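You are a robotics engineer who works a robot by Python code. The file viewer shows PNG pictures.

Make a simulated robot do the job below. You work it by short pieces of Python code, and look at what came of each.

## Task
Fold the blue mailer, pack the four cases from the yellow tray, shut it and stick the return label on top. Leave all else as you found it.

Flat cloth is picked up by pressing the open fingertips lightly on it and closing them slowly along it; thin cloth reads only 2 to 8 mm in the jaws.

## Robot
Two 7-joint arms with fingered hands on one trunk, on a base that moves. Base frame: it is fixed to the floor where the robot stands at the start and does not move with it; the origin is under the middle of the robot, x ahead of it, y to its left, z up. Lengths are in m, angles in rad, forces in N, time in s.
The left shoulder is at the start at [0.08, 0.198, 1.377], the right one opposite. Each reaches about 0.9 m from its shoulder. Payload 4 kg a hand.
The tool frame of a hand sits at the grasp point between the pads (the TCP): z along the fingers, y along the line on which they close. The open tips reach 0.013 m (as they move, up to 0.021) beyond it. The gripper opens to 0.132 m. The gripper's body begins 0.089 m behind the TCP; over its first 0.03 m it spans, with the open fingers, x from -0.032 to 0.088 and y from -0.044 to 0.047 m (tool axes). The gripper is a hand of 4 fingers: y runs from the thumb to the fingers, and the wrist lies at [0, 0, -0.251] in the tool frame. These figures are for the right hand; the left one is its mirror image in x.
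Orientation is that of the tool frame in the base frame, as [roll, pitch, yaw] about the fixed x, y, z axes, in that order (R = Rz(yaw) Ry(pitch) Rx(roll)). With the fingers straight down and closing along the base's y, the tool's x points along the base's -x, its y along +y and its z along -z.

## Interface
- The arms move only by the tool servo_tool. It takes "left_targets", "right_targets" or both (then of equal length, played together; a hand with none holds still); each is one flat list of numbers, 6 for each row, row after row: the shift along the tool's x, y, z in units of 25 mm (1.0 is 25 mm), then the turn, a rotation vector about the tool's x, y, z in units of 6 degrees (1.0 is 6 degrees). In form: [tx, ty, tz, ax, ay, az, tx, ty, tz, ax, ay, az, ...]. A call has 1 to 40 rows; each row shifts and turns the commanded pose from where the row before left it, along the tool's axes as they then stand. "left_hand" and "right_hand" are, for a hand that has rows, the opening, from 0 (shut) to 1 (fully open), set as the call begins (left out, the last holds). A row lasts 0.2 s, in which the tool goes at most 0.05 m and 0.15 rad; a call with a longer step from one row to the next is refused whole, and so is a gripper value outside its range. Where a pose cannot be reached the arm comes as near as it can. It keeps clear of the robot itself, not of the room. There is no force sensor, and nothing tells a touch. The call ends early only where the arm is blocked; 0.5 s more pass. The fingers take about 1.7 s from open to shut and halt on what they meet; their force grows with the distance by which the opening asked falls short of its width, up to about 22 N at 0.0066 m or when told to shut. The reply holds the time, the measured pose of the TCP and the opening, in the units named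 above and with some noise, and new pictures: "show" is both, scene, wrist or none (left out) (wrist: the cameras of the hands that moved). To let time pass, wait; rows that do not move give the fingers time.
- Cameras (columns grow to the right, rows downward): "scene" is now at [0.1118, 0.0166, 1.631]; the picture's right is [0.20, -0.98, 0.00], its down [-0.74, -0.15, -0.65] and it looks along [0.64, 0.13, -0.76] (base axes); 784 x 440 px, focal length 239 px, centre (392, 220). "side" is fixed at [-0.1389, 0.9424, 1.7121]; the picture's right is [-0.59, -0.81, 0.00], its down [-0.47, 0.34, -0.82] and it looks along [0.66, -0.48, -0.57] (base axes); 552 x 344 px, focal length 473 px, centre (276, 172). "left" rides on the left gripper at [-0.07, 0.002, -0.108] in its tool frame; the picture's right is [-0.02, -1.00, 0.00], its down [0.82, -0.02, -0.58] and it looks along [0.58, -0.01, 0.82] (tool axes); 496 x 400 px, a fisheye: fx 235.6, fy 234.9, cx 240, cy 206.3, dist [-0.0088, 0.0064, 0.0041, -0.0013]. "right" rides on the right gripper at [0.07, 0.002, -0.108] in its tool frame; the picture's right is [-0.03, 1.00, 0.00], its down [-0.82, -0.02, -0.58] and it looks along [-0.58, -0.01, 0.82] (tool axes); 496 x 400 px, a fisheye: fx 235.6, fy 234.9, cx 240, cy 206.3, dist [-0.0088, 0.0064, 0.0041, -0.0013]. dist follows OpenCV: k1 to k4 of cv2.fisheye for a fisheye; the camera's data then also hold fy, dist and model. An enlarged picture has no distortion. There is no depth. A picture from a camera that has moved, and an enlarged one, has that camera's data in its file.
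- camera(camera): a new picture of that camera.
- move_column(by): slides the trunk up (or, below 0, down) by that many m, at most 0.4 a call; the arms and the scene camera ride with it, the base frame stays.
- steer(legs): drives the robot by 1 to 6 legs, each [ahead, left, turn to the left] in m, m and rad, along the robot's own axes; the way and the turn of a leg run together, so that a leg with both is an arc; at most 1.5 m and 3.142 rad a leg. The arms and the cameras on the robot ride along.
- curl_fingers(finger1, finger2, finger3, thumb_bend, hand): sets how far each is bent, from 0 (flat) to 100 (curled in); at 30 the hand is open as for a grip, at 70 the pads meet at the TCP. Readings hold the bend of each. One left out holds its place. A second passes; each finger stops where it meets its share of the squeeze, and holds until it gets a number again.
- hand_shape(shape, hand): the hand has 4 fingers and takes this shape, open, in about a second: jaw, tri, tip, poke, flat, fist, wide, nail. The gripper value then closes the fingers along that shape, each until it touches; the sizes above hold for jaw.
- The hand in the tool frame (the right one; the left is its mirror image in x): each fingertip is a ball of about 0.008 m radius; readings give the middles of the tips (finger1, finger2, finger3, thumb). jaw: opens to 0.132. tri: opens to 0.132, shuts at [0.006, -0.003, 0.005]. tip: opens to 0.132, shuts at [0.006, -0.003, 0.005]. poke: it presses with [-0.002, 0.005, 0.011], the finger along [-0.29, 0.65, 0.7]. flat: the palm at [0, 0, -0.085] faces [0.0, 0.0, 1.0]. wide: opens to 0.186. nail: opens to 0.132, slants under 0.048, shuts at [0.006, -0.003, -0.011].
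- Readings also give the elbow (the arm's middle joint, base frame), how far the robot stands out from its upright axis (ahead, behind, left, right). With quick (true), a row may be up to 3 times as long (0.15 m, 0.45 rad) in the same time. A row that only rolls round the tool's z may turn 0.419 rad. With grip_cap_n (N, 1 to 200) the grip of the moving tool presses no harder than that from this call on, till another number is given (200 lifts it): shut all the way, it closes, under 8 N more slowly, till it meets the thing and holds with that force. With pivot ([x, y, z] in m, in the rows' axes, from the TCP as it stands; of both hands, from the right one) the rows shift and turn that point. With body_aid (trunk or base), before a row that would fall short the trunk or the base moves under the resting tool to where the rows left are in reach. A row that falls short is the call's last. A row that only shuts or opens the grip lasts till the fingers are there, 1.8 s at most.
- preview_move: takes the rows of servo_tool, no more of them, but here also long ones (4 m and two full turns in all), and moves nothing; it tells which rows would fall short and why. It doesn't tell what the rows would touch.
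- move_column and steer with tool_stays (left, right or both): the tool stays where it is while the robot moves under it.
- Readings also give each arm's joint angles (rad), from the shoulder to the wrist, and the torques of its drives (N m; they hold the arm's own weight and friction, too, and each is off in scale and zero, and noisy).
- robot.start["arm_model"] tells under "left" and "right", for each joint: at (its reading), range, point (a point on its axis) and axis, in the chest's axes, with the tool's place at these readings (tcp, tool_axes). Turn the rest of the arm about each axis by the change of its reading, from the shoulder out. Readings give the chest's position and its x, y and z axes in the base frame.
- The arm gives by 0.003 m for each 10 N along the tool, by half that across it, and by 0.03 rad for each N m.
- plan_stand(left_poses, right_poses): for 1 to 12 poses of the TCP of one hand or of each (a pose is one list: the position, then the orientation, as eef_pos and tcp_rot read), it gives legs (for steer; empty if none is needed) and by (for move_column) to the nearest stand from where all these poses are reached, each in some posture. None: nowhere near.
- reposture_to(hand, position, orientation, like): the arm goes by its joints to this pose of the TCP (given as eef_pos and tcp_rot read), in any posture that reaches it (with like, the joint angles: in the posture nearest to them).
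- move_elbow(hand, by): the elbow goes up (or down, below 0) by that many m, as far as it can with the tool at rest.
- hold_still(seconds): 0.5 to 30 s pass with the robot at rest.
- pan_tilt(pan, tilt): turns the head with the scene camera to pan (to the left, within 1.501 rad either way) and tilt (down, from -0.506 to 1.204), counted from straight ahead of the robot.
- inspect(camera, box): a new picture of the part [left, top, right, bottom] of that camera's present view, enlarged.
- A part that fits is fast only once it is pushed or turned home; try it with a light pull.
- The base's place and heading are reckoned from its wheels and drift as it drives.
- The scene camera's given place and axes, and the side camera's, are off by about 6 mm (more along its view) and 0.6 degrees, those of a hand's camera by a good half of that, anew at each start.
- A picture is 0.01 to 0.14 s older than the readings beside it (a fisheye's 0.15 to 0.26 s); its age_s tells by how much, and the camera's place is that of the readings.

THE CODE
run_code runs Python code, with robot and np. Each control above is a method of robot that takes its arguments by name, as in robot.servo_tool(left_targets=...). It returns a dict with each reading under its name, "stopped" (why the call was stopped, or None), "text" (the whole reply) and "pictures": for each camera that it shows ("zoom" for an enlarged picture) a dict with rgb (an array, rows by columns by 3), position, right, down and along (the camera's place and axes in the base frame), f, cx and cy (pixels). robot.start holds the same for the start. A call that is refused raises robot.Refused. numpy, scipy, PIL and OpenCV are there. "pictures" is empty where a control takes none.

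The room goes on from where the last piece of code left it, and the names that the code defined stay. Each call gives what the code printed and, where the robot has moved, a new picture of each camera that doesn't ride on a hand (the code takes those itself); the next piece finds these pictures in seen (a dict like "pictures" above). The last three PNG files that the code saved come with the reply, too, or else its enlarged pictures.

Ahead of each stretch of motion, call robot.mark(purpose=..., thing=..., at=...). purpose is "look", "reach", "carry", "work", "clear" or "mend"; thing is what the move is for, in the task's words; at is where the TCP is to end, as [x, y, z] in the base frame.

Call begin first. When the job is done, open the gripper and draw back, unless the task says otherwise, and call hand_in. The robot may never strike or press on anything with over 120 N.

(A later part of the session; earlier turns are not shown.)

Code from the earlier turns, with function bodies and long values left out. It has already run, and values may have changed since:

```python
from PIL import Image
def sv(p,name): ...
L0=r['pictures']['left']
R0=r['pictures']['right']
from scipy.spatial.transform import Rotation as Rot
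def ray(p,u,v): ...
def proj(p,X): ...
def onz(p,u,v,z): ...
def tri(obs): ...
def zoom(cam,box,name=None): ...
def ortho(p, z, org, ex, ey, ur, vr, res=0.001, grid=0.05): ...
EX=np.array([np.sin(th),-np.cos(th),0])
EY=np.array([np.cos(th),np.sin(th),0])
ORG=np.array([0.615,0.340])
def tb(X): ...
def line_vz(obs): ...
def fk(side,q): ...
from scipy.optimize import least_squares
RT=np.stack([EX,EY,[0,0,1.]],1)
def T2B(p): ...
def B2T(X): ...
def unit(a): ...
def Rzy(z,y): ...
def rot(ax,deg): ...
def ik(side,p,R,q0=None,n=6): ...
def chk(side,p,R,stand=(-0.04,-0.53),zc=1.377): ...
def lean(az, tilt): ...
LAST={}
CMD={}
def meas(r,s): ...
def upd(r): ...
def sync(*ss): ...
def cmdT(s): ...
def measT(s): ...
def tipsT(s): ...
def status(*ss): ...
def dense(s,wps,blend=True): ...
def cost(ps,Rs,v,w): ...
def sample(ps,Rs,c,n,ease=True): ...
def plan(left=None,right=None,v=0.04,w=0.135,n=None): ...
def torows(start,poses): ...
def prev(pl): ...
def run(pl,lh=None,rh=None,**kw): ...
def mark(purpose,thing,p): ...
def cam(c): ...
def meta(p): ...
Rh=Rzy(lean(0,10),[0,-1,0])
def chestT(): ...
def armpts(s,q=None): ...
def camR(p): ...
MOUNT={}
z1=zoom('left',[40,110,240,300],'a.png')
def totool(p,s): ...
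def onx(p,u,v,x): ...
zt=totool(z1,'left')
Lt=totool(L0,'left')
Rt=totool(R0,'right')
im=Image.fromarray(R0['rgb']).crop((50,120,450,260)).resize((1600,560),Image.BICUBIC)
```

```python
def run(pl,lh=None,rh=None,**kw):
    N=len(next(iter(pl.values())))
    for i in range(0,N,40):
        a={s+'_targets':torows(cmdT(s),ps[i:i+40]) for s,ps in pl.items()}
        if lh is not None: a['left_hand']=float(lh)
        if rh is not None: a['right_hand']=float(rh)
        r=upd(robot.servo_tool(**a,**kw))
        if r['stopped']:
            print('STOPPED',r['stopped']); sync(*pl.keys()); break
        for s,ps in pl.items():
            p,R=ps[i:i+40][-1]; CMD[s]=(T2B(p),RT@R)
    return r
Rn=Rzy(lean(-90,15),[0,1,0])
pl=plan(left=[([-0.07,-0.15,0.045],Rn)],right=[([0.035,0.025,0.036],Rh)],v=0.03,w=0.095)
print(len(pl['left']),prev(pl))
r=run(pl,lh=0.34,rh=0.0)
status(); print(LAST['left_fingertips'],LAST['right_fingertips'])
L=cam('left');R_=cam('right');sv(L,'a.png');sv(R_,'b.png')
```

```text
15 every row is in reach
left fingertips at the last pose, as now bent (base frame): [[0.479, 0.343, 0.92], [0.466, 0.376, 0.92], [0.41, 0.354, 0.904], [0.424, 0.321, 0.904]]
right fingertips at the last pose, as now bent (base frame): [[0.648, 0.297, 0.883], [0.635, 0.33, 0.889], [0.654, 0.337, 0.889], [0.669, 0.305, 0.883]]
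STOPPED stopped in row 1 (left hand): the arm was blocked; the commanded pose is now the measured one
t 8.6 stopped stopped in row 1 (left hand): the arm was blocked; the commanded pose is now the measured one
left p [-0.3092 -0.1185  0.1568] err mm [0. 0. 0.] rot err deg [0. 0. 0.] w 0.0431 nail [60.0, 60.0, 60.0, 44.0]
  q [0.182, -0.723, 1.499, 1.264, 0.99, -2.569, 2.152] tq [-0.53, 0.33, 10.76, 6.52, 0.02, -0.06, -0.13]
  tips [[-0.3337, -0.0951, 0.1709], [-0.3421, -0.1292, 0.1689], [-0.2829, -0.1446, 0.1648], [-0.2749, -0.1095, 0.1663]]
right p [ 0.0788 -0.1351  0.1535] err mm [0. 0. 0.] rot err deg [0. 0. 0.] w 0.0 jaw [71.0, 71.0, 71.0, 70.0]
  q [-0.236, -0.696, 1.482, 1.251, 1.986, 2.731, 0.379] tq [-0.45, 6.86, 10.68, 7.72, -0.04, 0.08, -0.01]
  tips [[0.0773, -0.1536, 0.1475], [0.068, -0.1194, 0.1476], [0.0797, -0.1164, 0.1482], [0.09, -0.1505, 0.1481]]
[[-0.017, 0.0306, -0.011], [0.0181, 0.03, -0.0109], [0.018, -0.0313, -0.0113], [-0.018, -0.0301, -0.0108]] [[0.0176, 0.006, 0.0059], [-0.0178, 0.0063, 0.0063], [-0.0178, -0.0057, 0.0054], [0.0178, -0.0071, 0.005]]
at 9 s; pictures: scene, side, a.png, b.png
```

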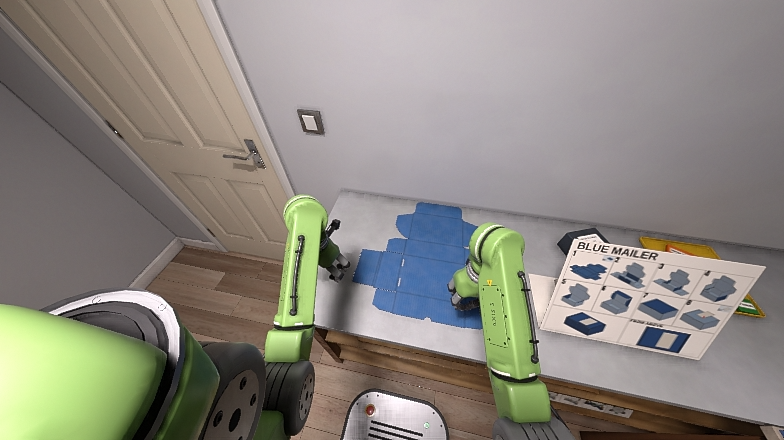

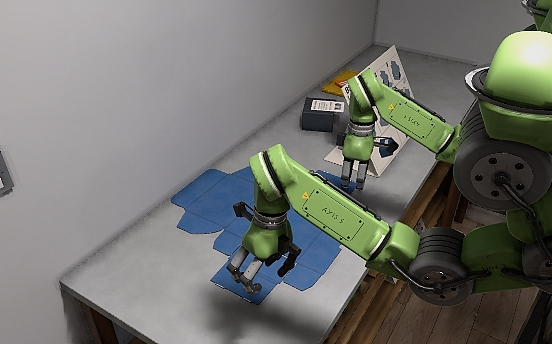

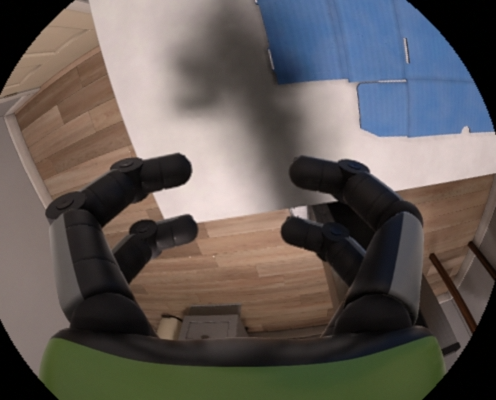

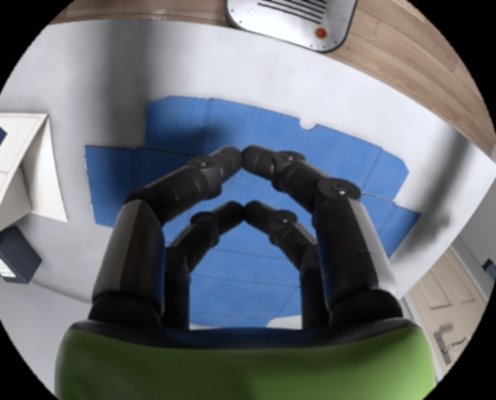

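```python
print(r['text'])
rows=torows(cmdT('left'),pl['left']); print(np.array(rows).reshape(-1,6)[:4])
print(robot.preview_move(left_targets=rows)['text'])
print(robot.preview_move(left_targets=rows[:6])['text'])
```

```text
time: 8.6
left_eef_pos: [0.3914, 0.5842, 1.0118]
left_tcp_rot: [3.068, 0.052, -3.027]
left_grip_width: 0.0431
left_shape: nail
left_bend: [60.0, 60.0, 60.0, 44.0]
left_fingertips: [[-0.017, 0.0306, -0.011], [0.0181, 0.03, -0.0109], [0.018, -0.0313, -0.0113], [-0.018, -0.0301, -0.0108]]
left_joint angles: [0.182, -0.723, 1.499, 1.264, 0.99, -2.569, 2.152]
left_joint torques: [-0.53, 0.33, 10.76, 6.52, 0.02, -0.06, -0.13]
left_elbow: [0.1324, 0.41, 1.1573]
right_eef_pos: [0.5182, 0.2172, 1.0085]
right_tcp_rot: [3.122, 0.014, -2.511]
right_grip_width: 0.0
right_shape: jaw
right_bend: [71.0, 71.0, 71.0, 70.0]
right_fingertips: [[0.0176, 0.006, 0.0059], [-0.0178, 0.0063, 0.0063], [-0.0178, -0.0057, 0.0054], [0.0178, -0.0071, 0.005]]
right_joint angles: [-0.236, -0.696, 1.482, 1.251, 1.986, 2.731, 0.379]
right_joint torques: [-0.45, 6.86, 10.68, 7.72, -0.04, 0.08, -0.01]
right_elbow: [0.2817, 0.0476, 1.1521]
left joints allow a turn about the tool's z of: [5.411, 0.0]
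right joints allow a turn about the tool's z of: [2.618, -3.491]
trunk travel left (down, up): [-0.787, 0.053]
robot x, y, heading: [0.104, 0.1826, 0.371]
stands out: [0.5, 0.275, 0.349, 0.287]
chest position: [0.1046, 0.1816, 1.3776]
chest axes: [[0.9324, 0.3615, -0.0012], [-0.3615, 0.9324, -0.0002], [0.001, 0.0007, 1.0]]
head pan, tilt: [0.197, 0.857]
stopped in row 1 (left hand): the arm was blocked; the commanded pose is now the measured one
[[-0.087  -0.4133  0.1415 -0.048  -0.0639  0.4659]
 [-0.1007 -0.6955  0.2682 -0.0855 -0.1188  0.8816]
 [-0.1612 -0.6858  0.2636 -0.0855 -0.1188  0.8816]
 [-0.2206 -0.6705  0.2599 -0.0855 -0.1188  0.8816]]
every row is in reach
left fingertips at the last pose, as now bent (base frame): [[0.482, 0.343, 0.919], [0.468, 0.376, 0.919], [0.413, 0.355, 0.903], [0.427, 0.321, 0.903]]
every row is in reach
left fingertips at the last pose, as now bent (base frame): [[0.41, 0.605, 1.023], [0.374, 0.603, 1.021], [0.379, 0.541, 1.016], [0.414, 0.544, 1.018]]
at 9 s; pictures: scene, side
```

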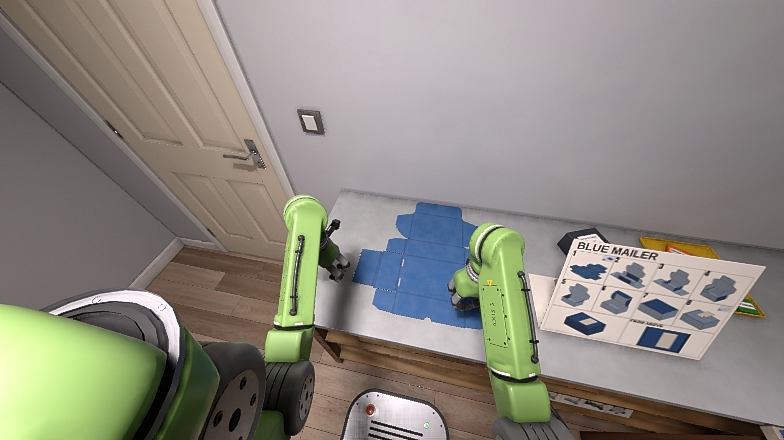

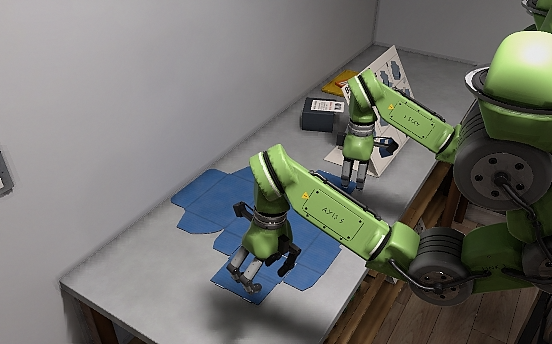

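```python
pl=plan(left=[([-0.07,-0.15,0.045],Rn)],right=[([0.035,0.025,0.036],Rh)],v=0.03,w=0.095)
t0=LAST['time']
r=run(pl)
status(); print(r['text'][-700:])
```

```text
STOPPED stopped in row 1 (left hand): the arm was blocked; the commanded pose is now the measured one
t 9.2 stopped stopped in row 1 (left hand): the arm was blocked; the commanded pose is now the measured one
left p [-0.3092 -0.1185  0.1568] err mm [0. 0. 0.] rot err deg [0. 0. 0.] w 0.0431 nail [60.0, 60.0, 60.0, 44.0]
  q [0.182, -0.723, 1.499, 1.264, 0.99, -2.569, 2.152] tq [-0.46, 0.36, 10.68, 6.47, 0.05, -0.06, -0.17]
  tips [[-0.3337, -0.0951, 0.1709], [-0.3421, -0.1292, 0.1689], [-0.2829, -0.1446, 0.1648], [-0.2749, -0.1095, 0.1663]]
right p [ 0.0788 -0.1351  0.1535] err mm [0. 0. 0.] rot err deg [0. 0. 0.] w 0.0 jaw [71.0, 71.0, 71.0, 70.0]
  q [-0.236, -0.696, 1.482, 1.251, 1.986, 2.731, 0.379] tq [-0.34, 6.89, 10.64, 7.68, -0.05, 0.05, -0.01]
  tips [[0.0794, -0.1536, 0.1483], [0.0707, -0.1186, 0.1485], [0.079, -0.1175, 0.1489], [0.0883, -0.1508, 0.1486]]
3, 0.0045]]
right_joint angles: [-0.236, -0.696, 1.482, 1.251, 1.986, 2.731, 0.379]
right_joint torques: [-0.34, 6.89, 10.64, 7.68, -0.05, 0.05, -0.01]
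right_elbow: [0.2817, 0.0476, 1.1521]
left joints allow a turn about the tool's z of: [5.411, 0.0]
right joints allow a turn about the tool's z of: [2.618, -3.491]
trunk travel left (down, up): [-0.787, 0.053]
robot x, y, heading: [0.104, 0.1826, 0.371]
stands out: [0.5, 0.275, 0.349, 0.287]
chest position: [0.1046, 0.1816, 1.3776]
chest axes: [[0.9324, 0.3615, -0.0012], [-0.3615, 0.9324, -0.0002], [0.001, 0.0007, 1.0]]
head pan, tilt: [0.197, 0.857]
stopped in row 1 (left hand): the arm was blocked; the commanded pose is now the measured one
at 9 s; pictures: scene, side
```

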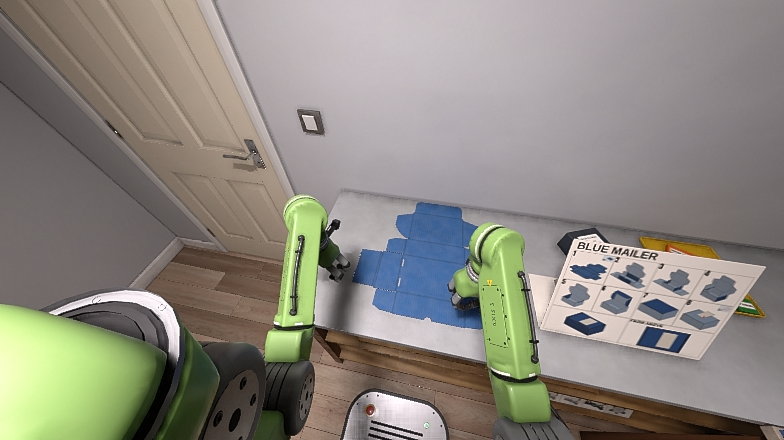

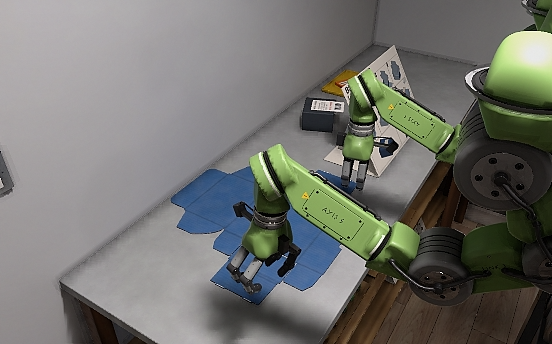

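```python
for row in ([0,0,0,0,0,-1.4],[0,0,0,0,0,-4],[0,0,0,0,0,1.4],[0,-1,0,0,0,0],[0,1,0,0,0,0],[1,0,0,0,0,0],[-1,0,0,0,0,0],[0,0,1,0,0,0],[0,0,-1,0,0,0]):
    print(row,robot.preview_move(left_targets=row)['text'].split('left fingertips')[0])
def sim_path(s,poses,q=None):
    c,Rc=chestT(); q=np.array(q if q is not None else LAST[s+'_joint angles']); out=[]
    for p,R in poses:
        e,q=ik(s,Rc.T@(p-c),Rc.T@R,q,n=1); out.append(np.r_[e,q])
    return np.array(out)
print(sim_path('left',pl['left']).round(2)); print(sim_path('right',pl['right']).round(2))
zoom('scene',[200,180,380,440],'a.png')
```

```text
[0, 0, 0, 0, 0, -1.4] every row is in reach

[0, 0, 0, 0, 0, -4] every row is in reach

[0, 0, 0, 0, 0, 1.4] every row is in reach

[0, -1, 0, 0, 0, 0] every row is in reach

[0, 1, 0, 0, 0, 0] every row is in reach

[1, 0, 0, 0, 0, 0] every row is in reach

[-1, 0, 0, 0, 0, 0] every row is in reach

[0, 0, 1, 0, 0, 0] every row is in reach

[0, 0, -1, 0, 0, 0] every row is in reach

[[ 0.    0.16 -0.73  1.48  1.28  0.96 -2.54  2.1 ]
 [ 0.    0.1  -0.75  1.43  1.34  0.92 -2.5   2.03]
 [ 0.    0.05 -0.77  1.4   1.39  0.88 -2.45  1.96]
 [ 0.   -0.01 -0.78  1.36  1.42  0.84 -2.4   1.88]
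 [ 0.   -0.07 -0.79  1.33  1.45  0.8  -2.36  1.82]
 [ 0.   -0.13 -0.8   1.3   1.47  0.76 -2.31  1.75]
 [ 0.   -0.19 -0.8   1.27  1.49  0.72 -2.26  1.68]
 [ 0.   -0.25 -0.8   1.24  1.49  0.68 -2.21  1.62]
 [ 0.   -0.3  -0.8   1.22  1.49  0.64 -2.16  1.55]
 [ 0.   -0.36 -0.79  1.19  1.49  0.61 -2.12  1.49]
 [ 0.   -0.42 -0.78  1.17  1.48  0.58 -2.07  1.43]
 [ 0.   -0.47 -0.76  1.14  1.48  0.55 -2.04  1.37]
 [ 0.   -0.53 -0.74  1.11  1.47  0.52 -2.    1.32]
 [ 0.   -0.58 -0.71  1.07  1.46  0.5  -1.97  1.26]
 [ 0.   -0.6  -0.69  1.05  1.46  0.49 -1.95  1.22]]
[[ 0.   -0.23 -0.65  1.45  1.24  2.02  2.7   0.36]
 [ 0.   -0.23 -0.6   1.4   1.22  2.08  2.64  0.31]
 [ 0.   -0.22 -0.54  1.34  1.2   2.13  2.59  0.26]
 [ 0.   -0.22 -0.48  1.28  1.19  2.17  2.55  0.19]
 [ 0.   -0.21 -0.41  1.22  1.17  2.22  2.51  0.13]
 [ 0.   -0.21 -0.35  1.16  1.16  2.26  2.47  0.07]
 [ 0.   -0.2  -0.29  1.1   1.14  2.3   2.43  0.  ]
 [ 0.   -0.2  -0.23  1.04  1.11  2.34  2.39 -0.06]
 [ 0.   -0.19 -0.18  0.99  1.09  2.39  2.34 -0.13]
 [ 0.   -0.19 -0.12  0.93  1.06  2.43  2.3  -0.2 ]
 [ 0.   -0.18 -0.06  0.88  1.02  2.47  2.25 -0.27]
 [ 0.   -0.18  0.01  0.82  0.98  2.51  2.21 -0.34]
 [ 0.   -0.17  0.07  0.76  0.95  2.55  2.16 -0.41]
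 [ 0.   -0.17  0.14  0.7   0.9   2.59  2.11 -0.48]
 [ 0.   -0.17  0.18  0.67  0.87  2.61  2.08 -0.52]]
at 9 s; pictures: scene, side, a.png
```

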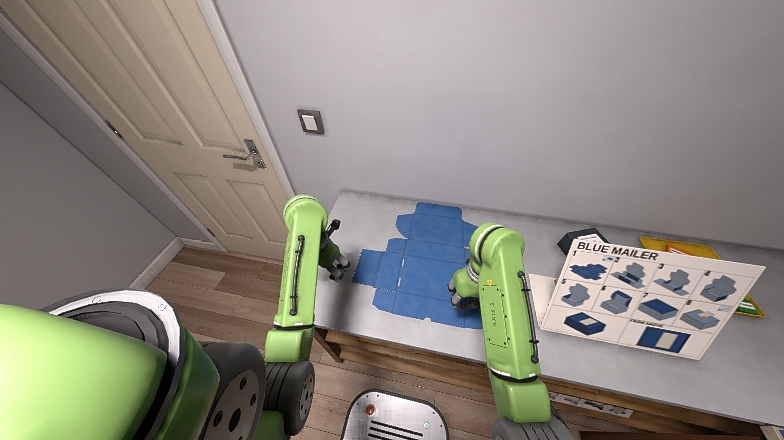

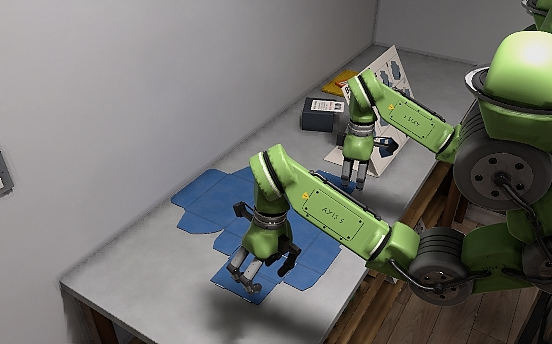

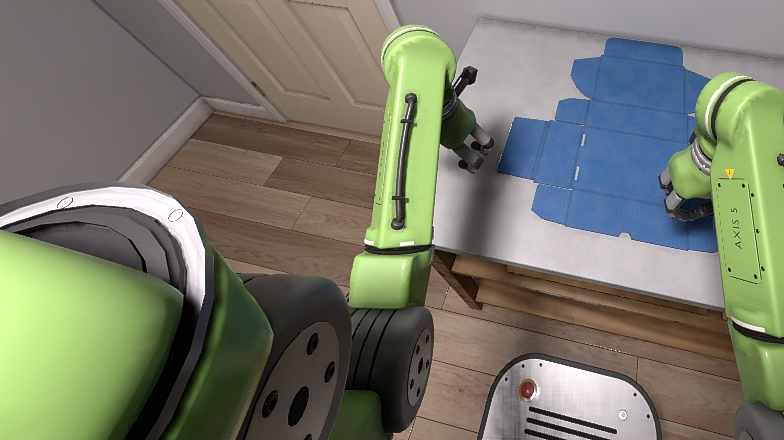

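```python
mark('reach','base of the blue mailer',[0.035,0.025,0.036])
pl=plan(right=[([0.035,0.025,0.036],Rh)],v=0.03,w=0.095)
r=run(pl)
status(); print(r['text'][-600:])
```

```text
t 12.7 stopped None
left p [-0.3081 -0.1158  0.1599] err mm [1.1 2.8 3.1] rot err deg [0.2 0.2 0. ] w 0.0431 nail [60.0, 60.0, 60.0, 44.0]
  q [0.182, -0.723, 1.499, 1.269, 0.988, -2.567, 2.152] tq [0.84, -4.73, 9.51, 6.42, 0.08, -0.09, -0.13]
  tips [[-0.3325, -0.0924, 0.1741], [-0.341, -0.1264, 0.1721], [-0.2818, -0.1418, 0.1678], [-0.2737, -0.1068, 0.1693]]
right p [0.0341 0.0256 0.0357] err mm [-0.9  0.6 -0.3] rot err deg [-0.4 -0.  -0. ] w 0.0 jaw [71.0, 71.0, 71.0, 70.0]
  q [-0.169, 0.113, 0.869, 0.681, 2.649, 2.005, -0.485] tq [-0.44, 14.16, 11.92, 8.24, 0.17, 0.04, 0.02]
  tips [[0.0511, 0.0215, 0.0277], [0.0155, 0.022, 0.0336], [0.0166, 0.0304, 0.034], [0.0507, 0.0308, 0.0282]]
, 0.0053], [-0.0169, -0.0048, 0.0047], [0.0177, -0.0053, 0.0045]]
right_joint angles: [-0.169, 0.113, 0.869, 0.681, 2.649, 2.005, -0.485]
right_joint torques: [-0.44, 14.16, 11.92, 8.24, 0.17, 0.04, 0.02]
right_elbow: [0.4035, 0.1185, 1.149]
right joints allow a turn about the tool's z of: [3.491, -2.618]
trunk travel left (down, up): [-0.787, 0.053]
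robot x, y, heading: [0.104, 0.1826, 0.371]
stands out: [0.618, 0.275, 0.349, 0.276]
chest position: [0.1055, 0.1819, 1.3774]
chest axes: [[0.9324, 0.3615, -0.0022], [-0.3615, 0.9324, -0.0004], [0.0019, 0.0011, 1.0]]
head pan, tilt: [0.197, 0.857]
at 13 s; pictures: scene, side
```

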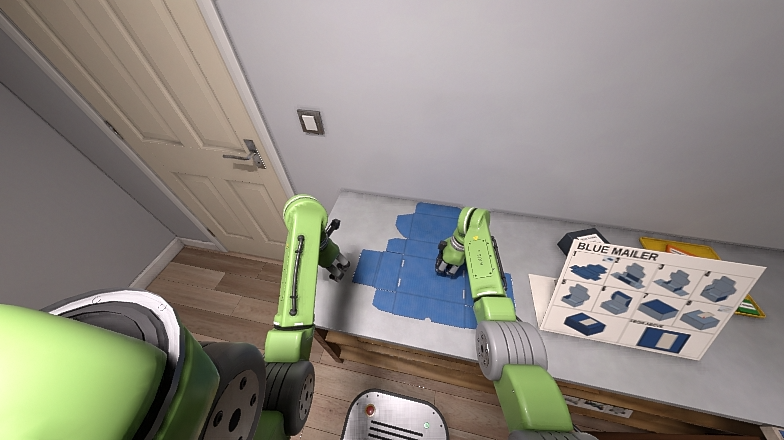

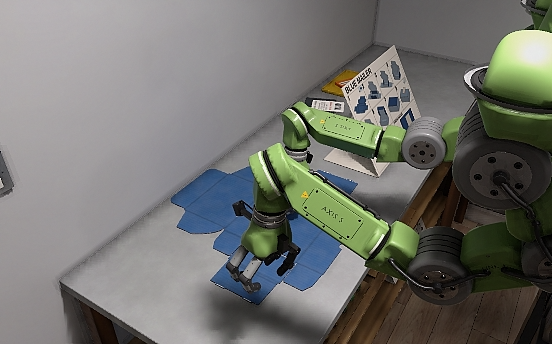

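```python
p0,Q0=cmdT('left')
def mid(Ra,Rb,t): return Ra@Rot.from_rotvec(Rot.from_matrix(Ra.T@Rb).as_rotvec()*t).as_matrix()
pl=plan(left=[([-0.29,-0.07,0.15],mid(Q0,Rn,0.1)),([-0.22,-0.04,0.12],mid(Q0,Rn,0.35)),([-0.13,-0.08,0.08],mid(Q0,Rn,0.7)),([-0.07,-0.15,0.045],Rn)],v=0.03,w=0.11)
print(sim_path('left',pl['left']).round(2))
mark('mend','front wall of the blue mailer',[-0.07,-0.15,0.045])
r=run(pl)
status(); 
```

```text
[[ 0.    0.16 -0.65  1.47  1.22  0.97 -2.55  2.12]
 [ 0.    0.12 -0.54  1.41  1.15  0.94 -2.51  2.06]
 [ 0.    0.06 -0.46  1.32  1.18  0.92 -2.49  2.  ]
 [ 0.    0.   -0.42  1.24  1.2   0.87 -2.45  1.93]
 [ 0.   -0.06 -0.37  1.16  1.22  0.83 -2.41  1.85]
 [ 0.   -0.12 -0.38  1.13  1.25  0.79 -2.35  1.76]
 [ 0.   -0.17 -0.42  1.11  1.29  0.75 -2.31  1.68]
 [ 0.   -0.23 -0.45  1.09  1.32  0.71 -2.26  1.6 ]
 [ 0.   -0.3  -0.47  1.07  1.35  0.67 -2.21  1.53]
 [ 0.   -0.36 -0.5   1.05  1.38  0.63 -2.16  1.46]
 [ 0.   -0.42 -0.54  1.02  1.44  0.6  -2.12  1.39]
 [ 0.   -0.49 -0.58  0.99  1.48  0.57 -2.07  1.33]
 [ 0.   -0.56 -0.62  0.96  1.52  0.53 -2.03  1.28]
 [ 0.   -0.6  -0.63  0.94  1.54  0.51 -2.    1.25]]
t 16.5 stopped None
left p [-0.0681 -0.1492  0.0469] err mm [1.9 0.8 1.9] rot err deg [ 0.  -0.1 -0.1] w 0.0431 nail [60.0, 60.0, 60.0, 44.0]
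  q [-0.611, -0.641, 0.96, 1.543, 0.518, -2.012, 1.255] tq [0.15, 1.38, 8.29, 6.93, -0.03, -0.06, -0.09]
  tips [[-0.0511, -0.1226, 0.0655], [-0.0862, -0.123, 0.0652], [-0.0862, -0.1823, 0.0497], [-0.0502, -0.1811, 0.0495]]
right p [0.0351 0.0247 0.0373] err mm [ 0.1 -0.3  1.3] rot err deg [-0.3  0.1 -0.1] w 0.0 jaw [71.0, 71.0, 71.0, 70.0]
  q [-0.169, 0.101, 0.904, 0.654, 2.651, 2.002, -0.483] tq [-0.33, 14.34, 11.68, 8.02, 0.11, 0.08, -0.03]
  tips [[0.0521, 0.0206, 0.0292], [0.0165, 0.0211, 0.0352], [0.0176, 0.0295, 0.0356], [0.0517, 0.0299, 0.0297]]
at 17 s; pictures: scene, side
```

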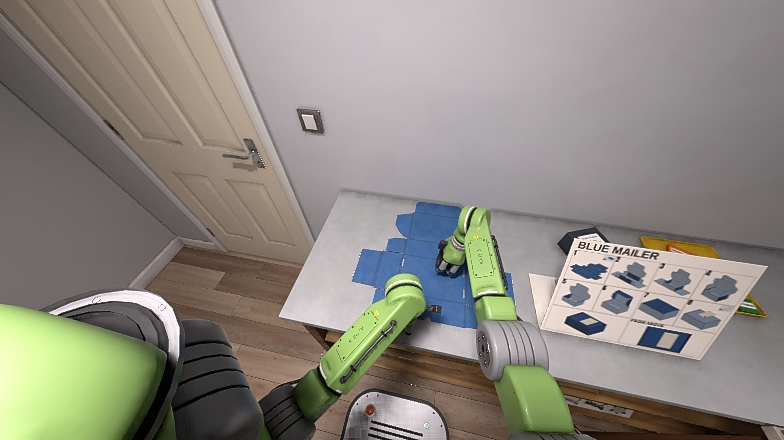

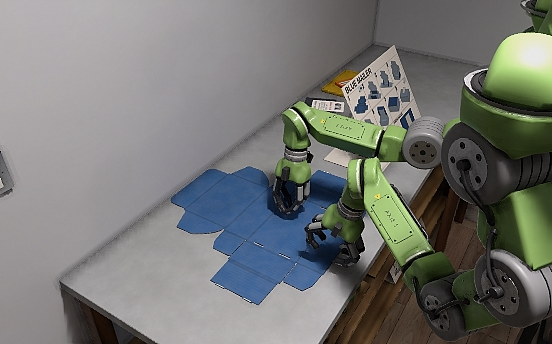

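```python
L=cam('left');R_=cam('right')
RL1=dict(LAST)
zl=zoom('left',[60,40,420,330],'a.png'); zr=zoom('right',[60,20,420,330],'b.png')
sv(L,'c.png'); print(LAST['left_fingertips'],LAST['right_fingertips']); print(meta(zl),meta(zr))
```

```text
[[-0.017, 0.0306, -0.011], [0.0181, 0.03, -0.0109], [0.018, -0.0313, -0.0113], [-0.018, -0.0301, -0.0108]] [[0.0182, 0.004, 0.005], [-0.0179, 0.0036, 0.0053], [-0.0169, -0.0048, 0.0047], [0.0177, -0.0053, 0.0045]]
{'position': array([0.451 , 0.2753, 1.0067]), 'right': array([-0.8899, -0.3746, -0.2601]), 'down': array([-0.4554,  0.6988,  0.5515]), 'along': array([-0.0249,  0.6093, -0.7925]), 'f': 198.5, 'cx': 247.8, 'cy': 287.4, 'age_s': 0.161} {'position': array([0.6813, 0.2339, 0.9861]), 'right': array([-0.9396, -0.342 ,  0.0095]), 'down': array([-0.2343,  0.6636,  0.7105]), 'along': array([-0.2492,  0.6654, -0.7036]), 'f': 182.9, 'cx': 247.8, 'cy': 307.1, 'age_s': 0.188}
at 17 s; pictures: a.png, b.png, c.png
```

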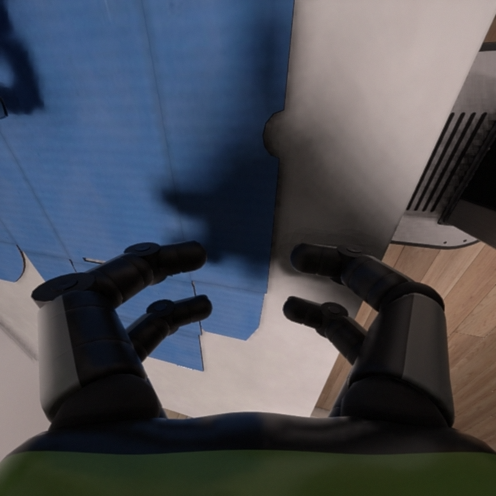

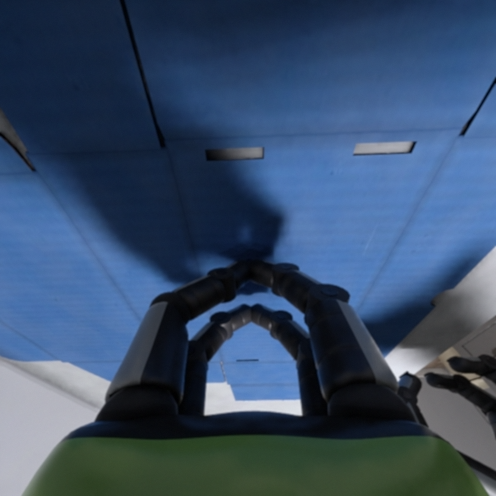

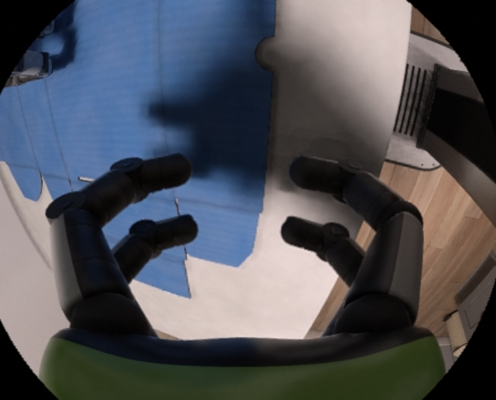

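```python
CORR={}
def fixcam(p,c):
    q=dict(p); Q=camR(p); q['position']=p['position']+Q@c[:3]; Q=Q@Rot.from_rotvec(c[3:]).as_matrix()
    q['right'],q['down'],q['along']=Q[:,0],Q[:,1],Q[:,2]; return q
nom=np.array([[0.018,0.074,0.005],[-0.018,0.074,0.005],[-0.018,-0.074,0.005],[0.018,-0.074,0.005]])
for s,pt,tips,ob in(('left',Lt,nom*[-1,1,1],[(110.75,158.8),(124.5,211.2),(354,215.3),(369.5,163.8)]),('right',Rt,nom,[(367,160.75),(353.25,211.25),(133.75,215.75),(118,166.5)])):
    f=lambda c: np.r_[(proj(fixcam(pt,c),tips)-np.array(ob)).ravel()/0.8,c[:3]/0.0035,c[3:]/0.006]
    c=least_squares(f,np.zeros(6)).x; CORR[s]=c; print(s,c,f(c)[:8].round(1))
def cam(c):
    p=robot.camera(camera=c)['pictures'][c]; return fixcam(p,CORR[c]) if c in CORR else p
def zoom(c,box,name=None):
    p=robot.inspect(camera=c,box=[int(b) for b in box])['pictures']['zoom']
    if name: sv(p,name)
    return fixcam(p,CORR[c]) if c in CORR else p
zl=fixcam(zl,CORR['left']); zr=fixcam(zr,CORR['right'])
zs=zoom('scene',[340,195,520,335])
for z in(0.856,0.860,0.864):
    print(z,'R slots',[B2T(onz(zr,u,v,z))[:2] for u,v in[(206,150),(263,147),(356,144),(416,142),(163,147),(463,135)]])
    print(z,'L',[B2T(onz(zl,u,v,z))[:2] for u,v in[(285,110),(280,158),(266,293),(205,370),(249,340)]])
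im=ortho(zr,0.860,ORG,EX,EY,[-0.28,0.22],[-0.2,0.2],0.0005); Image.fromarray(im).save('a.png')
im=ortho(zl,0.860,ORG,EX,EY,[-0.28,0.22],[-0.2,0.2],0.0005); Image.fromarray(im).save('b.png')
```

```text
left [-0.0001  0.0028  0.0036  0.0015 -0.0006  0.0016] [-0.1  0.7 -0.1 -0.8 -0.2 -1.   0.4  1. ]
right [-0.0015  0.0027 -0.0027  0.0002 -0.001   0.0009] [-0.3  1.   0.9 -0.9 -0.8 -0.8  0.2  0.7]
0.856 R slots [array([0.113 , 0.0466]), array([0.1133, 0.015 ]), array([ 0.1131, -0.0361]), array([ 0.113 , -0.0688]), array([0.1149, 0.07  ]), array([ 0.1152, -0.0925])]
0.856 L [array([ 0.0136, -0.1572]), array([-0.0091, -0.1569]), array([-0.1154, -0.1559]), array([-0.2747, -0.076 ]), array([-0.1865, -0.1412])]
0.86 R slots [array([0.1133, 0.046 ]), array([0.1136, 0.0152]), array([ 0.1134, -0.0343]), array([ 0.1133, -0.066 ]), array([0.1151, 0.0687]), array([ 0.1154, -0.089 ])]
0.86 L [array([ 0.0132, -0.1577]), array([-0.0089, -0.1574]), array([-0.1124, -0.1564]), array([-0.2675, -0.0786]), array([-0.1816, -0.1421])]
0.864 R slots [array([0.1136, 0.0453]), array([0.1139, 0.0155]), array([ 0.1137, -0.0325]), array([ 0.1136, -0.0632]), array([0.1154, 0.0673]), array([ 0.1156, -0.0855])]
0.864 L [array([ 0.0127, -0.1582]), array([-0.0088, -0.1579]), array([-0.1094, -0.157 ]), array([-0.2602, -0.0813]), array([-0.1768, -0.143 ])]
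at 17 s; pictures: a.png, b.png
```

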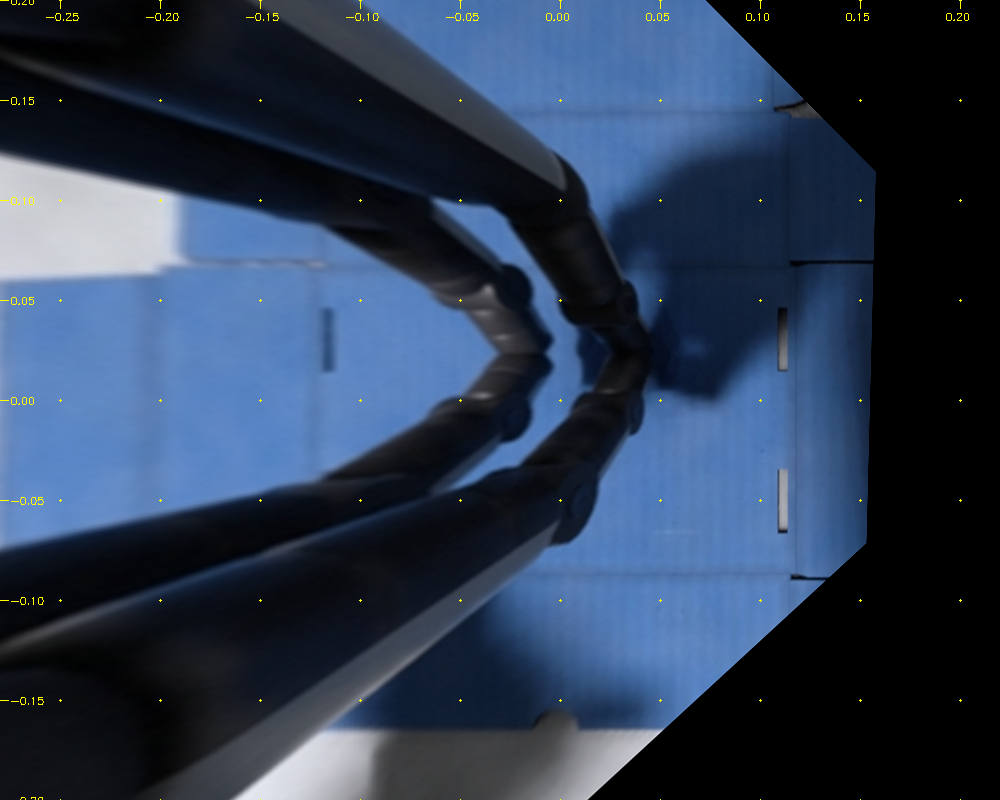

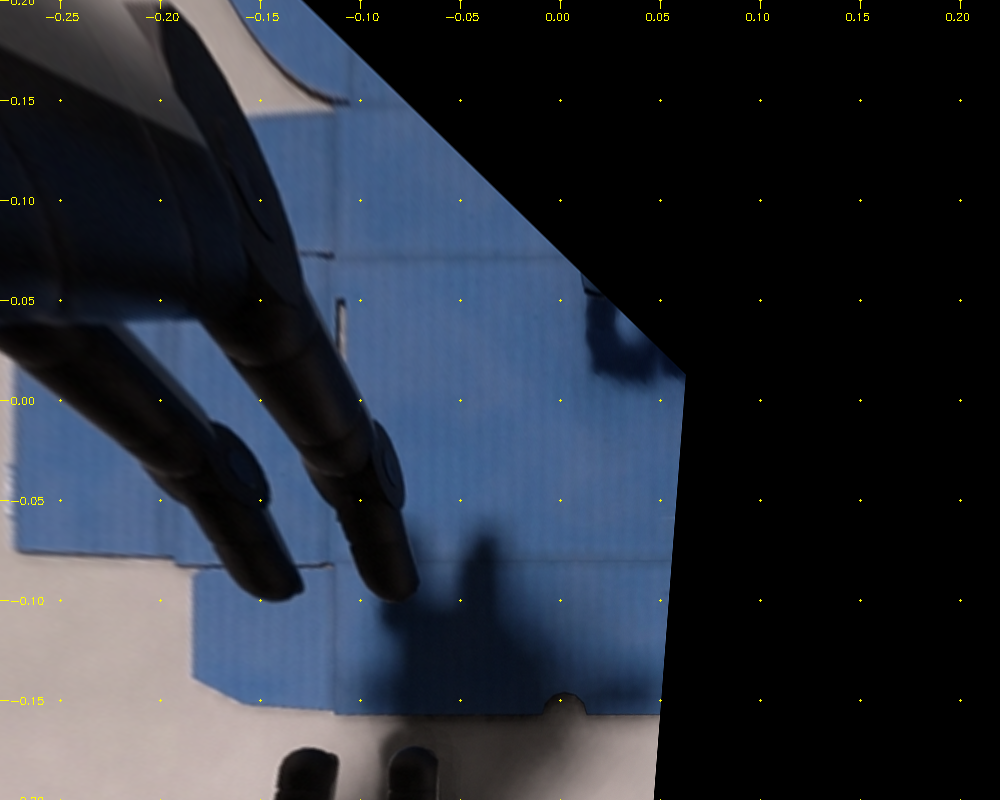

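```python
mark('reach','base and front wall of the blue mailer',[0.035,0.02,0.018])
pl=plan(left=[([-0.07,-0.143,0.018],Rn)],right=[([0.035,0.02,0.018],Rh)],v=0.008)
r=run(pl); status()
zl=zoom('left',[170,100,370,280],'a.png')
```

```text
t 17.8 stopped None
left p [-0.0704 -0.1444  0.0192] err mm [-0.4 -1.4  1.2] rot err deg [ 0.1 -0.1 -0. ] w 0.0431 nail [60.0, 60.0, 60.0, 44.0]
  q [-0.597, -0.597, 0.892, 1.494, 0.469, -1.911, 1.199] tq [0.38, 1.77, 8.34, 6.83, -0.18, 0.1, -0.17]
  tips [[-0.0535, -0.1178, 0.0378], [-0.0886, -0.1183, 0.0375], [-0.0884, -0.1776, 0.0219], [-0.0524, -0.1763, 0.0218]]
right p [0.0343 0.0223 0.0244] err mm [-0.7  2.3  6.4] rot err deg [ 0.4 -0.4 -0.3] w 0.0 jaw [72.0, 71.0, 71.0, 70.0]
  q [-0.173, 0.094, 0.878, 0.667, 2.669, 1.958, -0.461] tq [-0.43, 8.61, 5.01, 3.65, -0.44, -0.13, 0.04]
  tips [[0.0513, 0.0183, 0.0164], [0.0157, 0.0188, 0.0221], [0.0168, 0.0272, 0.0226], [0.051, 0.0276, 0.017]]
at 18 s; pictures: scene, side, a.png
```

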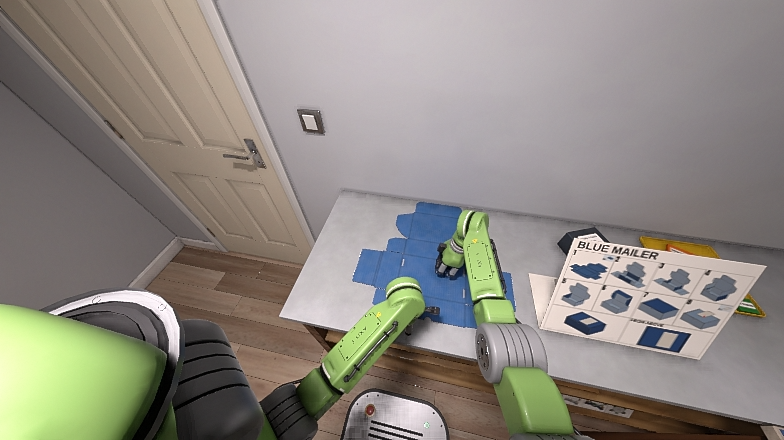

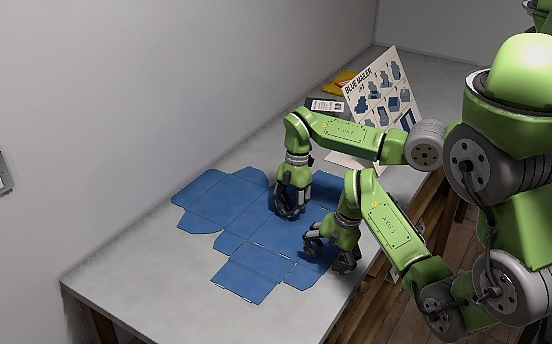

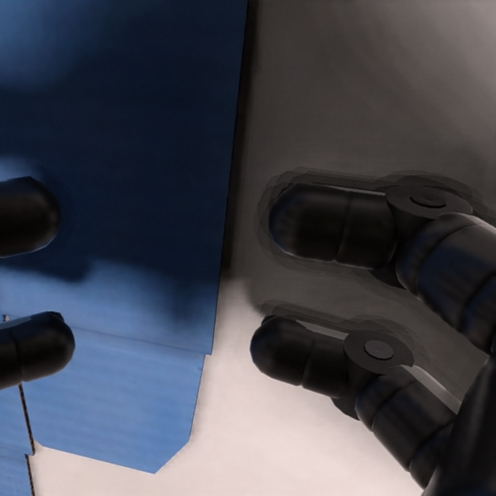

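```python
mark('work','front wall of the blue mailer',[-0.07,-0.128,0.0095])
pl=plan(left=[([-0.07,-0.139,0.0095],Rn),([-0.07,-0.128,0.0095],Rn)],v=0.005)
r=run(pl); status()
zl=zoom('left',[200,110,360,270],'a.png'); zoom('side',[285,220,377,277],'b.png')
```

```text
t 19.5 stopped None
left p [-0.0705 -0.13    0.0116] err mm [-0.5 -2.   2.1] rot err deg [ 0.  -0.1 -0.3] w 0.0474 nail [60.0, 60.0, 60.0, 41.0]
  q [-0.569, -0.543, 0.869, 1.445, 0.461, -1.88, 1.157] tq [0.91, 2.76, 8.94, 7.67, -0.87, 0.36, -0.12]
  tips [[-0.0534, -0.1034, 0.0302], [-0.0885, -0.1038, 0.0299], [-0.0887, -0.1631, 0.0144], [-0.0533, -0.1639, 0.0136]]
right p [0.0343 0.0223 0.0244] err mm [-0.7  2.3  6.4] rot err deg [ 0.4 -0.4 -0.3] w 0.0 jaw [72.0, 71.0, 71.0, 70.0]
  q [-0.175, 0.096, 0.878, 0.667, 2.667, 1.958, -0.461] tq [-0.14, 8.24, 5.33, 3.98, -0.29, -0.01, -0.03]
  tips [[0.0514, 0.0183, 0.0164], [0.0157, 0.0188, 0.0221], [0.0168, 0.0272, 0.0226], [0.051, 0.0276, 0.0171]]
at 19 s; pictures: scene, side, a.png, b.png
```

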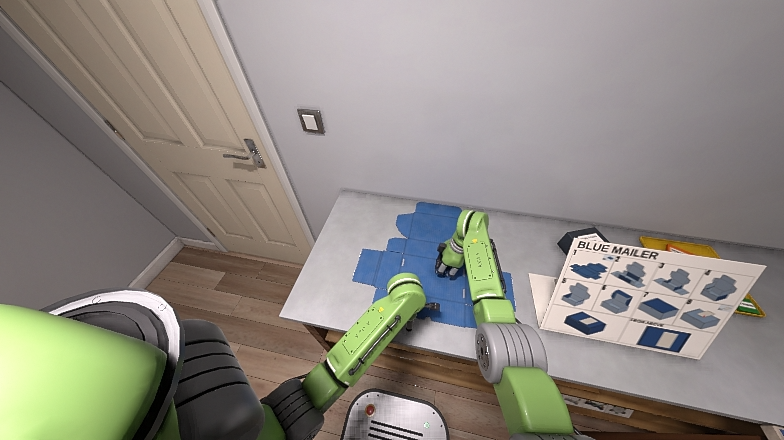

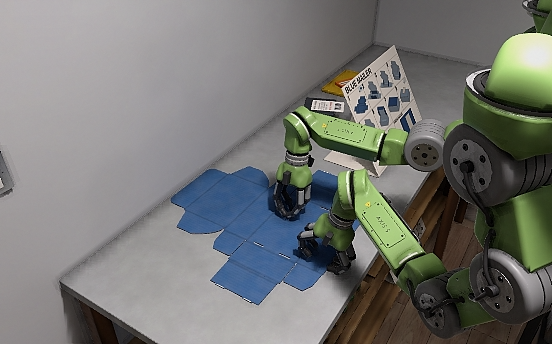

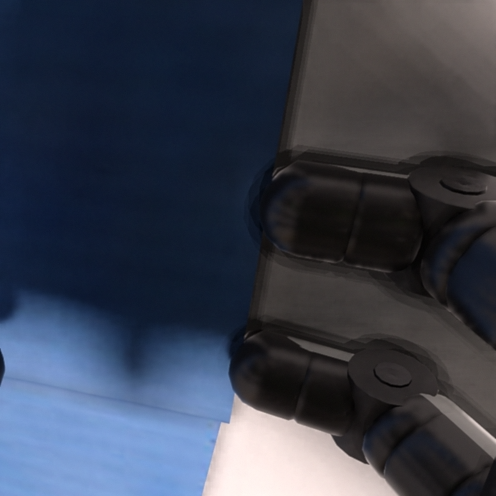

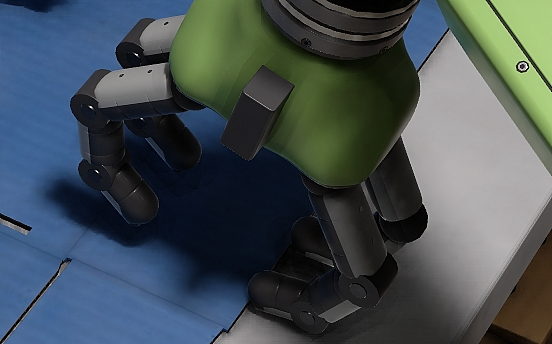

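```python
pl=plan(left=[([-0.07,-0.128,0.007],Rn),([-0.07,-0.123,0.007],Rn)],v=0.003)
r=run(pl); status()
zl=zoom('left',[200,110,360,270],'a.png'); zoom('side',[285,220,377,277],'b.png')
```

```text
t 20.8 stopped None
left p [-0.0715 -0.1264  0.0092] err mm [-1.5 -3.4  2.2] rot err deg [-0.1 -0.2 -0.3] w 0.0362 nail [64.0, 64.0, 63.0, 44.0]
  q [-0.559, -0.529, 0.864, 1.431, 0.464, -1.874, 1.145] tq [0.55, 3.47, 8.92, 6.43, -0.61, 0.56, -0.04]
  tips [[-0.0538, -0.1045, 0.0268], [-0.0895, -0.1052, 0.0264], [-0.0898, -0.1543, 0.0142], [-0.0536, -0.1577, 0.0129]]
right p [0.0357 0.0235 0.0263] err mm [0.7 3.5 8.3] rot err deg [ 0.6 -0.3 -0.1] w 0.0 jaw [72.0, 71.0, 71.0, 70.0]
  q [-0.173, 0.096, 0.876, 0.667, 2.667, 1.953, -0.461] tq [-0.85, 7.66, 5.46, 3.72, 0.01, 0.66, 0.06]
  tips [[0.0528, 0.0195, 0.0183], [0.0171, 0.0199, 0.024], [0.0182, 0.0283, 0.0246], [0.0524, 0.0288, 0.0189]]
at 21 s; pictures: scene, side, a.png, b.png
```

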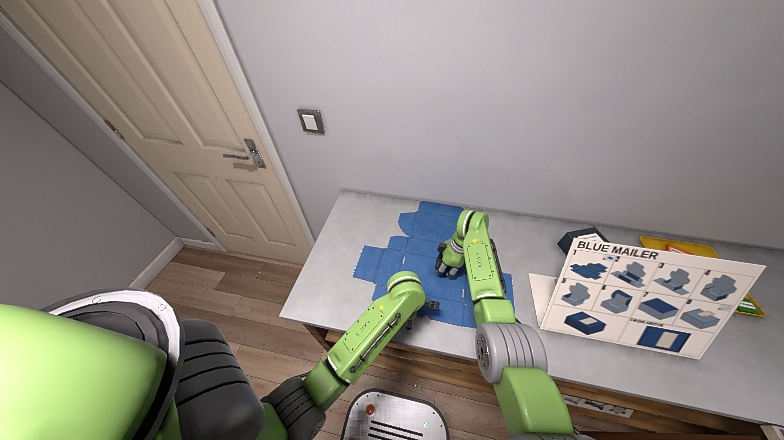

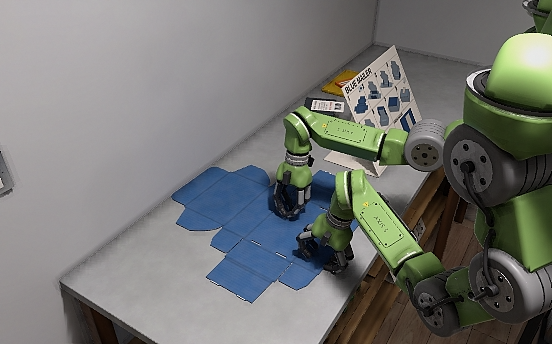

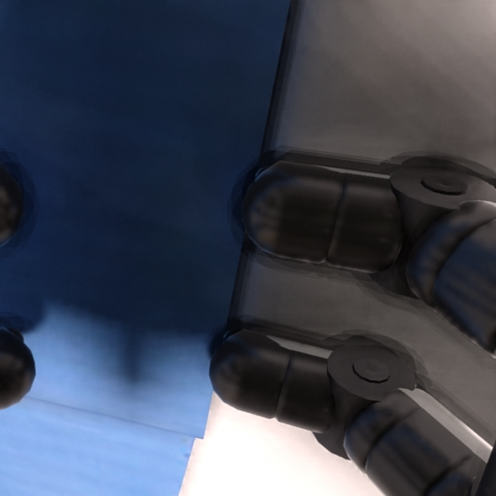

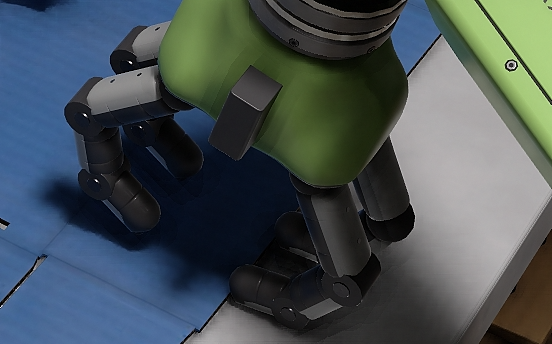

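```python
p,Q=meas(LAST,'left')
def on_toolx(pic,u,v,x,s):
    p,Q=meas(LAST,s); o,d=ray(pic,u,v); o=Q.T@(o-p); d=Q.T@d; return o+d*(x-o[0])/d[0]
print(LAST['left_fingertips'])
for nm,u,v,x in[('DIP3',371,369,0.0085),('tip3',252,370,0.018),('DIPt',443,184,-0.0275),('tipt',292,210,-0.018)]:
    X=on_toolx(zl,u,v,x,'left'); print(nm,X,B2T(p+Q@X))
zs=zoom('scene',[340,195,520,335])
im=ortho(zs,0.8635,ORG,EX,EY,[-0.32,0.32],[-0.25,0.42],0.0007); Image.fromarray(im).save('a.png')
zoom('right',[380,160,496,300],'b.png')
zoom('side',[305,240,360,280],'c.png')
```

```text
[[-0.0176, 0.0258, -0.0113], [0.0181, 0.0248, -0.0112], [0.0181, -0.0258, -0.0121], [-0.0181, -0.0292, -0.0116]]
DIP3 [ 0.0085 -0.046  -0.0183] [-0.0803 -0.1755  0.015 ]
tip3 [ 0.018  -0.027  -0.0083] [-0.0896 -0.1546  0.0102]
DIPt [-0.0275 -0.0488 -0.016 ] [-0.0443 -0.1778  0.0122]
tipt [-0.018  -0.029  -0.0069] [-0.0536 -0.1563  0.0085]
at 21 s; pictures: a.png, b.png, c.png
```

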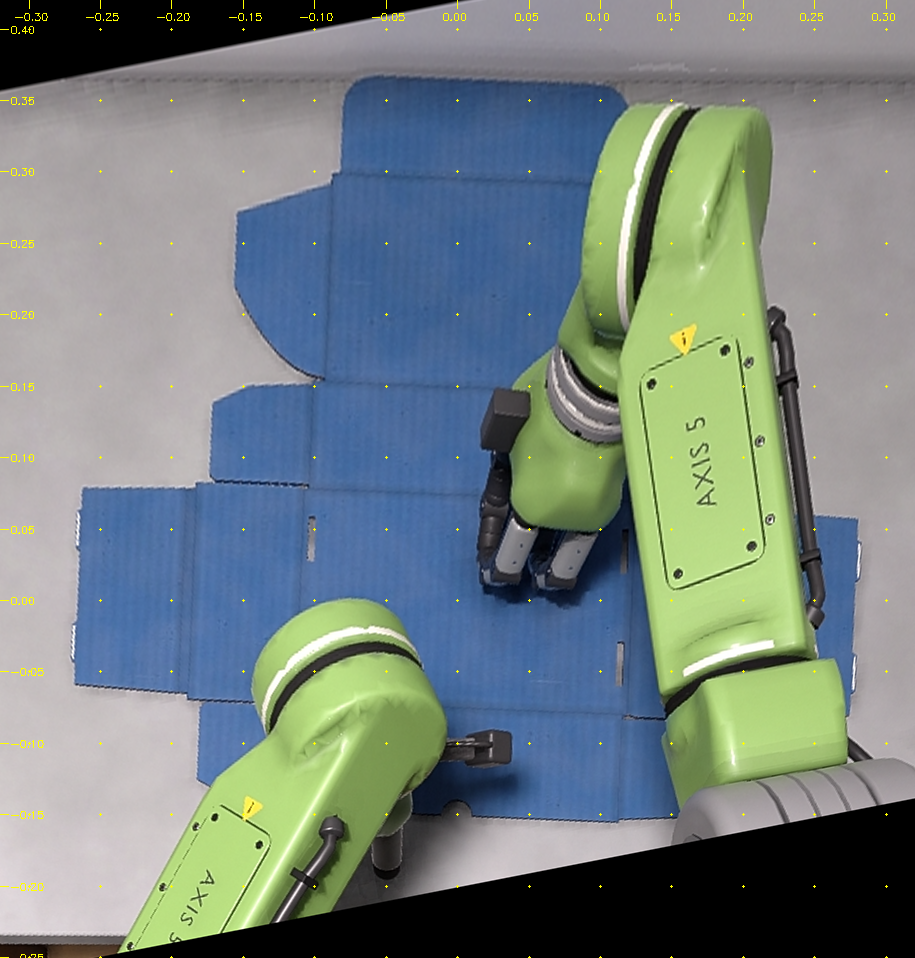

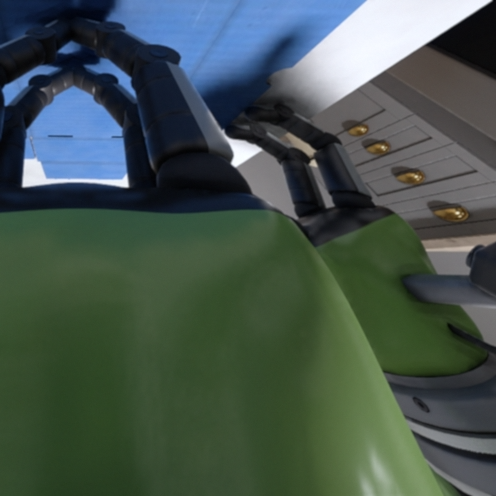

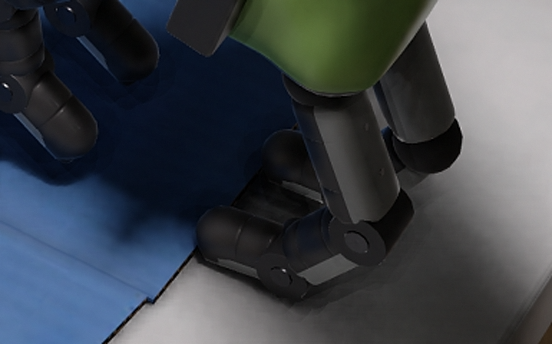

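```python
pl=plan(left=[([-0.07,-0.119,0.007],Rn)],v=0.002)
r=run(pl); status()
zl=zoom('left',[200,110,360,270],'a.png'); zoom('side',[300,235,365,280],'b.png')
```

```text
t 21.7 stopped None
left p [-0.0721 -0.1225  0.0099] err mm [-2.1 -3.5  2.9] rot err deg [-0.2 -0.1 -0.3] w 0.0382 nail [64.0, 64.0, 62.0, 43.0]
  q [-0.553, -0.518, 0.866, 1.421, 0.466, -1.878, 1.14] tq [0.52, 3.55, 9.22, 6.64, -0.63, 0.82, -0.05]
  tips [[-0.0536, -0.1001, 0.0273], [-0.0909, -0.1003, 0.0263], [-0.0908, -0.152, 0.0136], [-0.0543, -0.1545, 0.0129]]
right p [0.0359 0.0234 0.0263] err mm [0.9 3.4 8.3] rot err deg [ 0.6 -0.4 -0.1] w 0.0 jaw [72.0, 71.0, 71.0, 70.0]
  q [-0.173, 0.096, 0.876, 0.667, 2.667, 1.953, -0.461] tq [-1.1, 8.15, 5.22, 3.62, 0.3, 0.7, 0.05]
  tips [[0.053, 0.0194, 0.0183], [0.0173, 0.0198, 0.024], [0.0184, 0.0282, 0.0245], [0.0526, 0.0287, 0.019]]
at 22 s; pictures: scene, side, a.png, b.png
```

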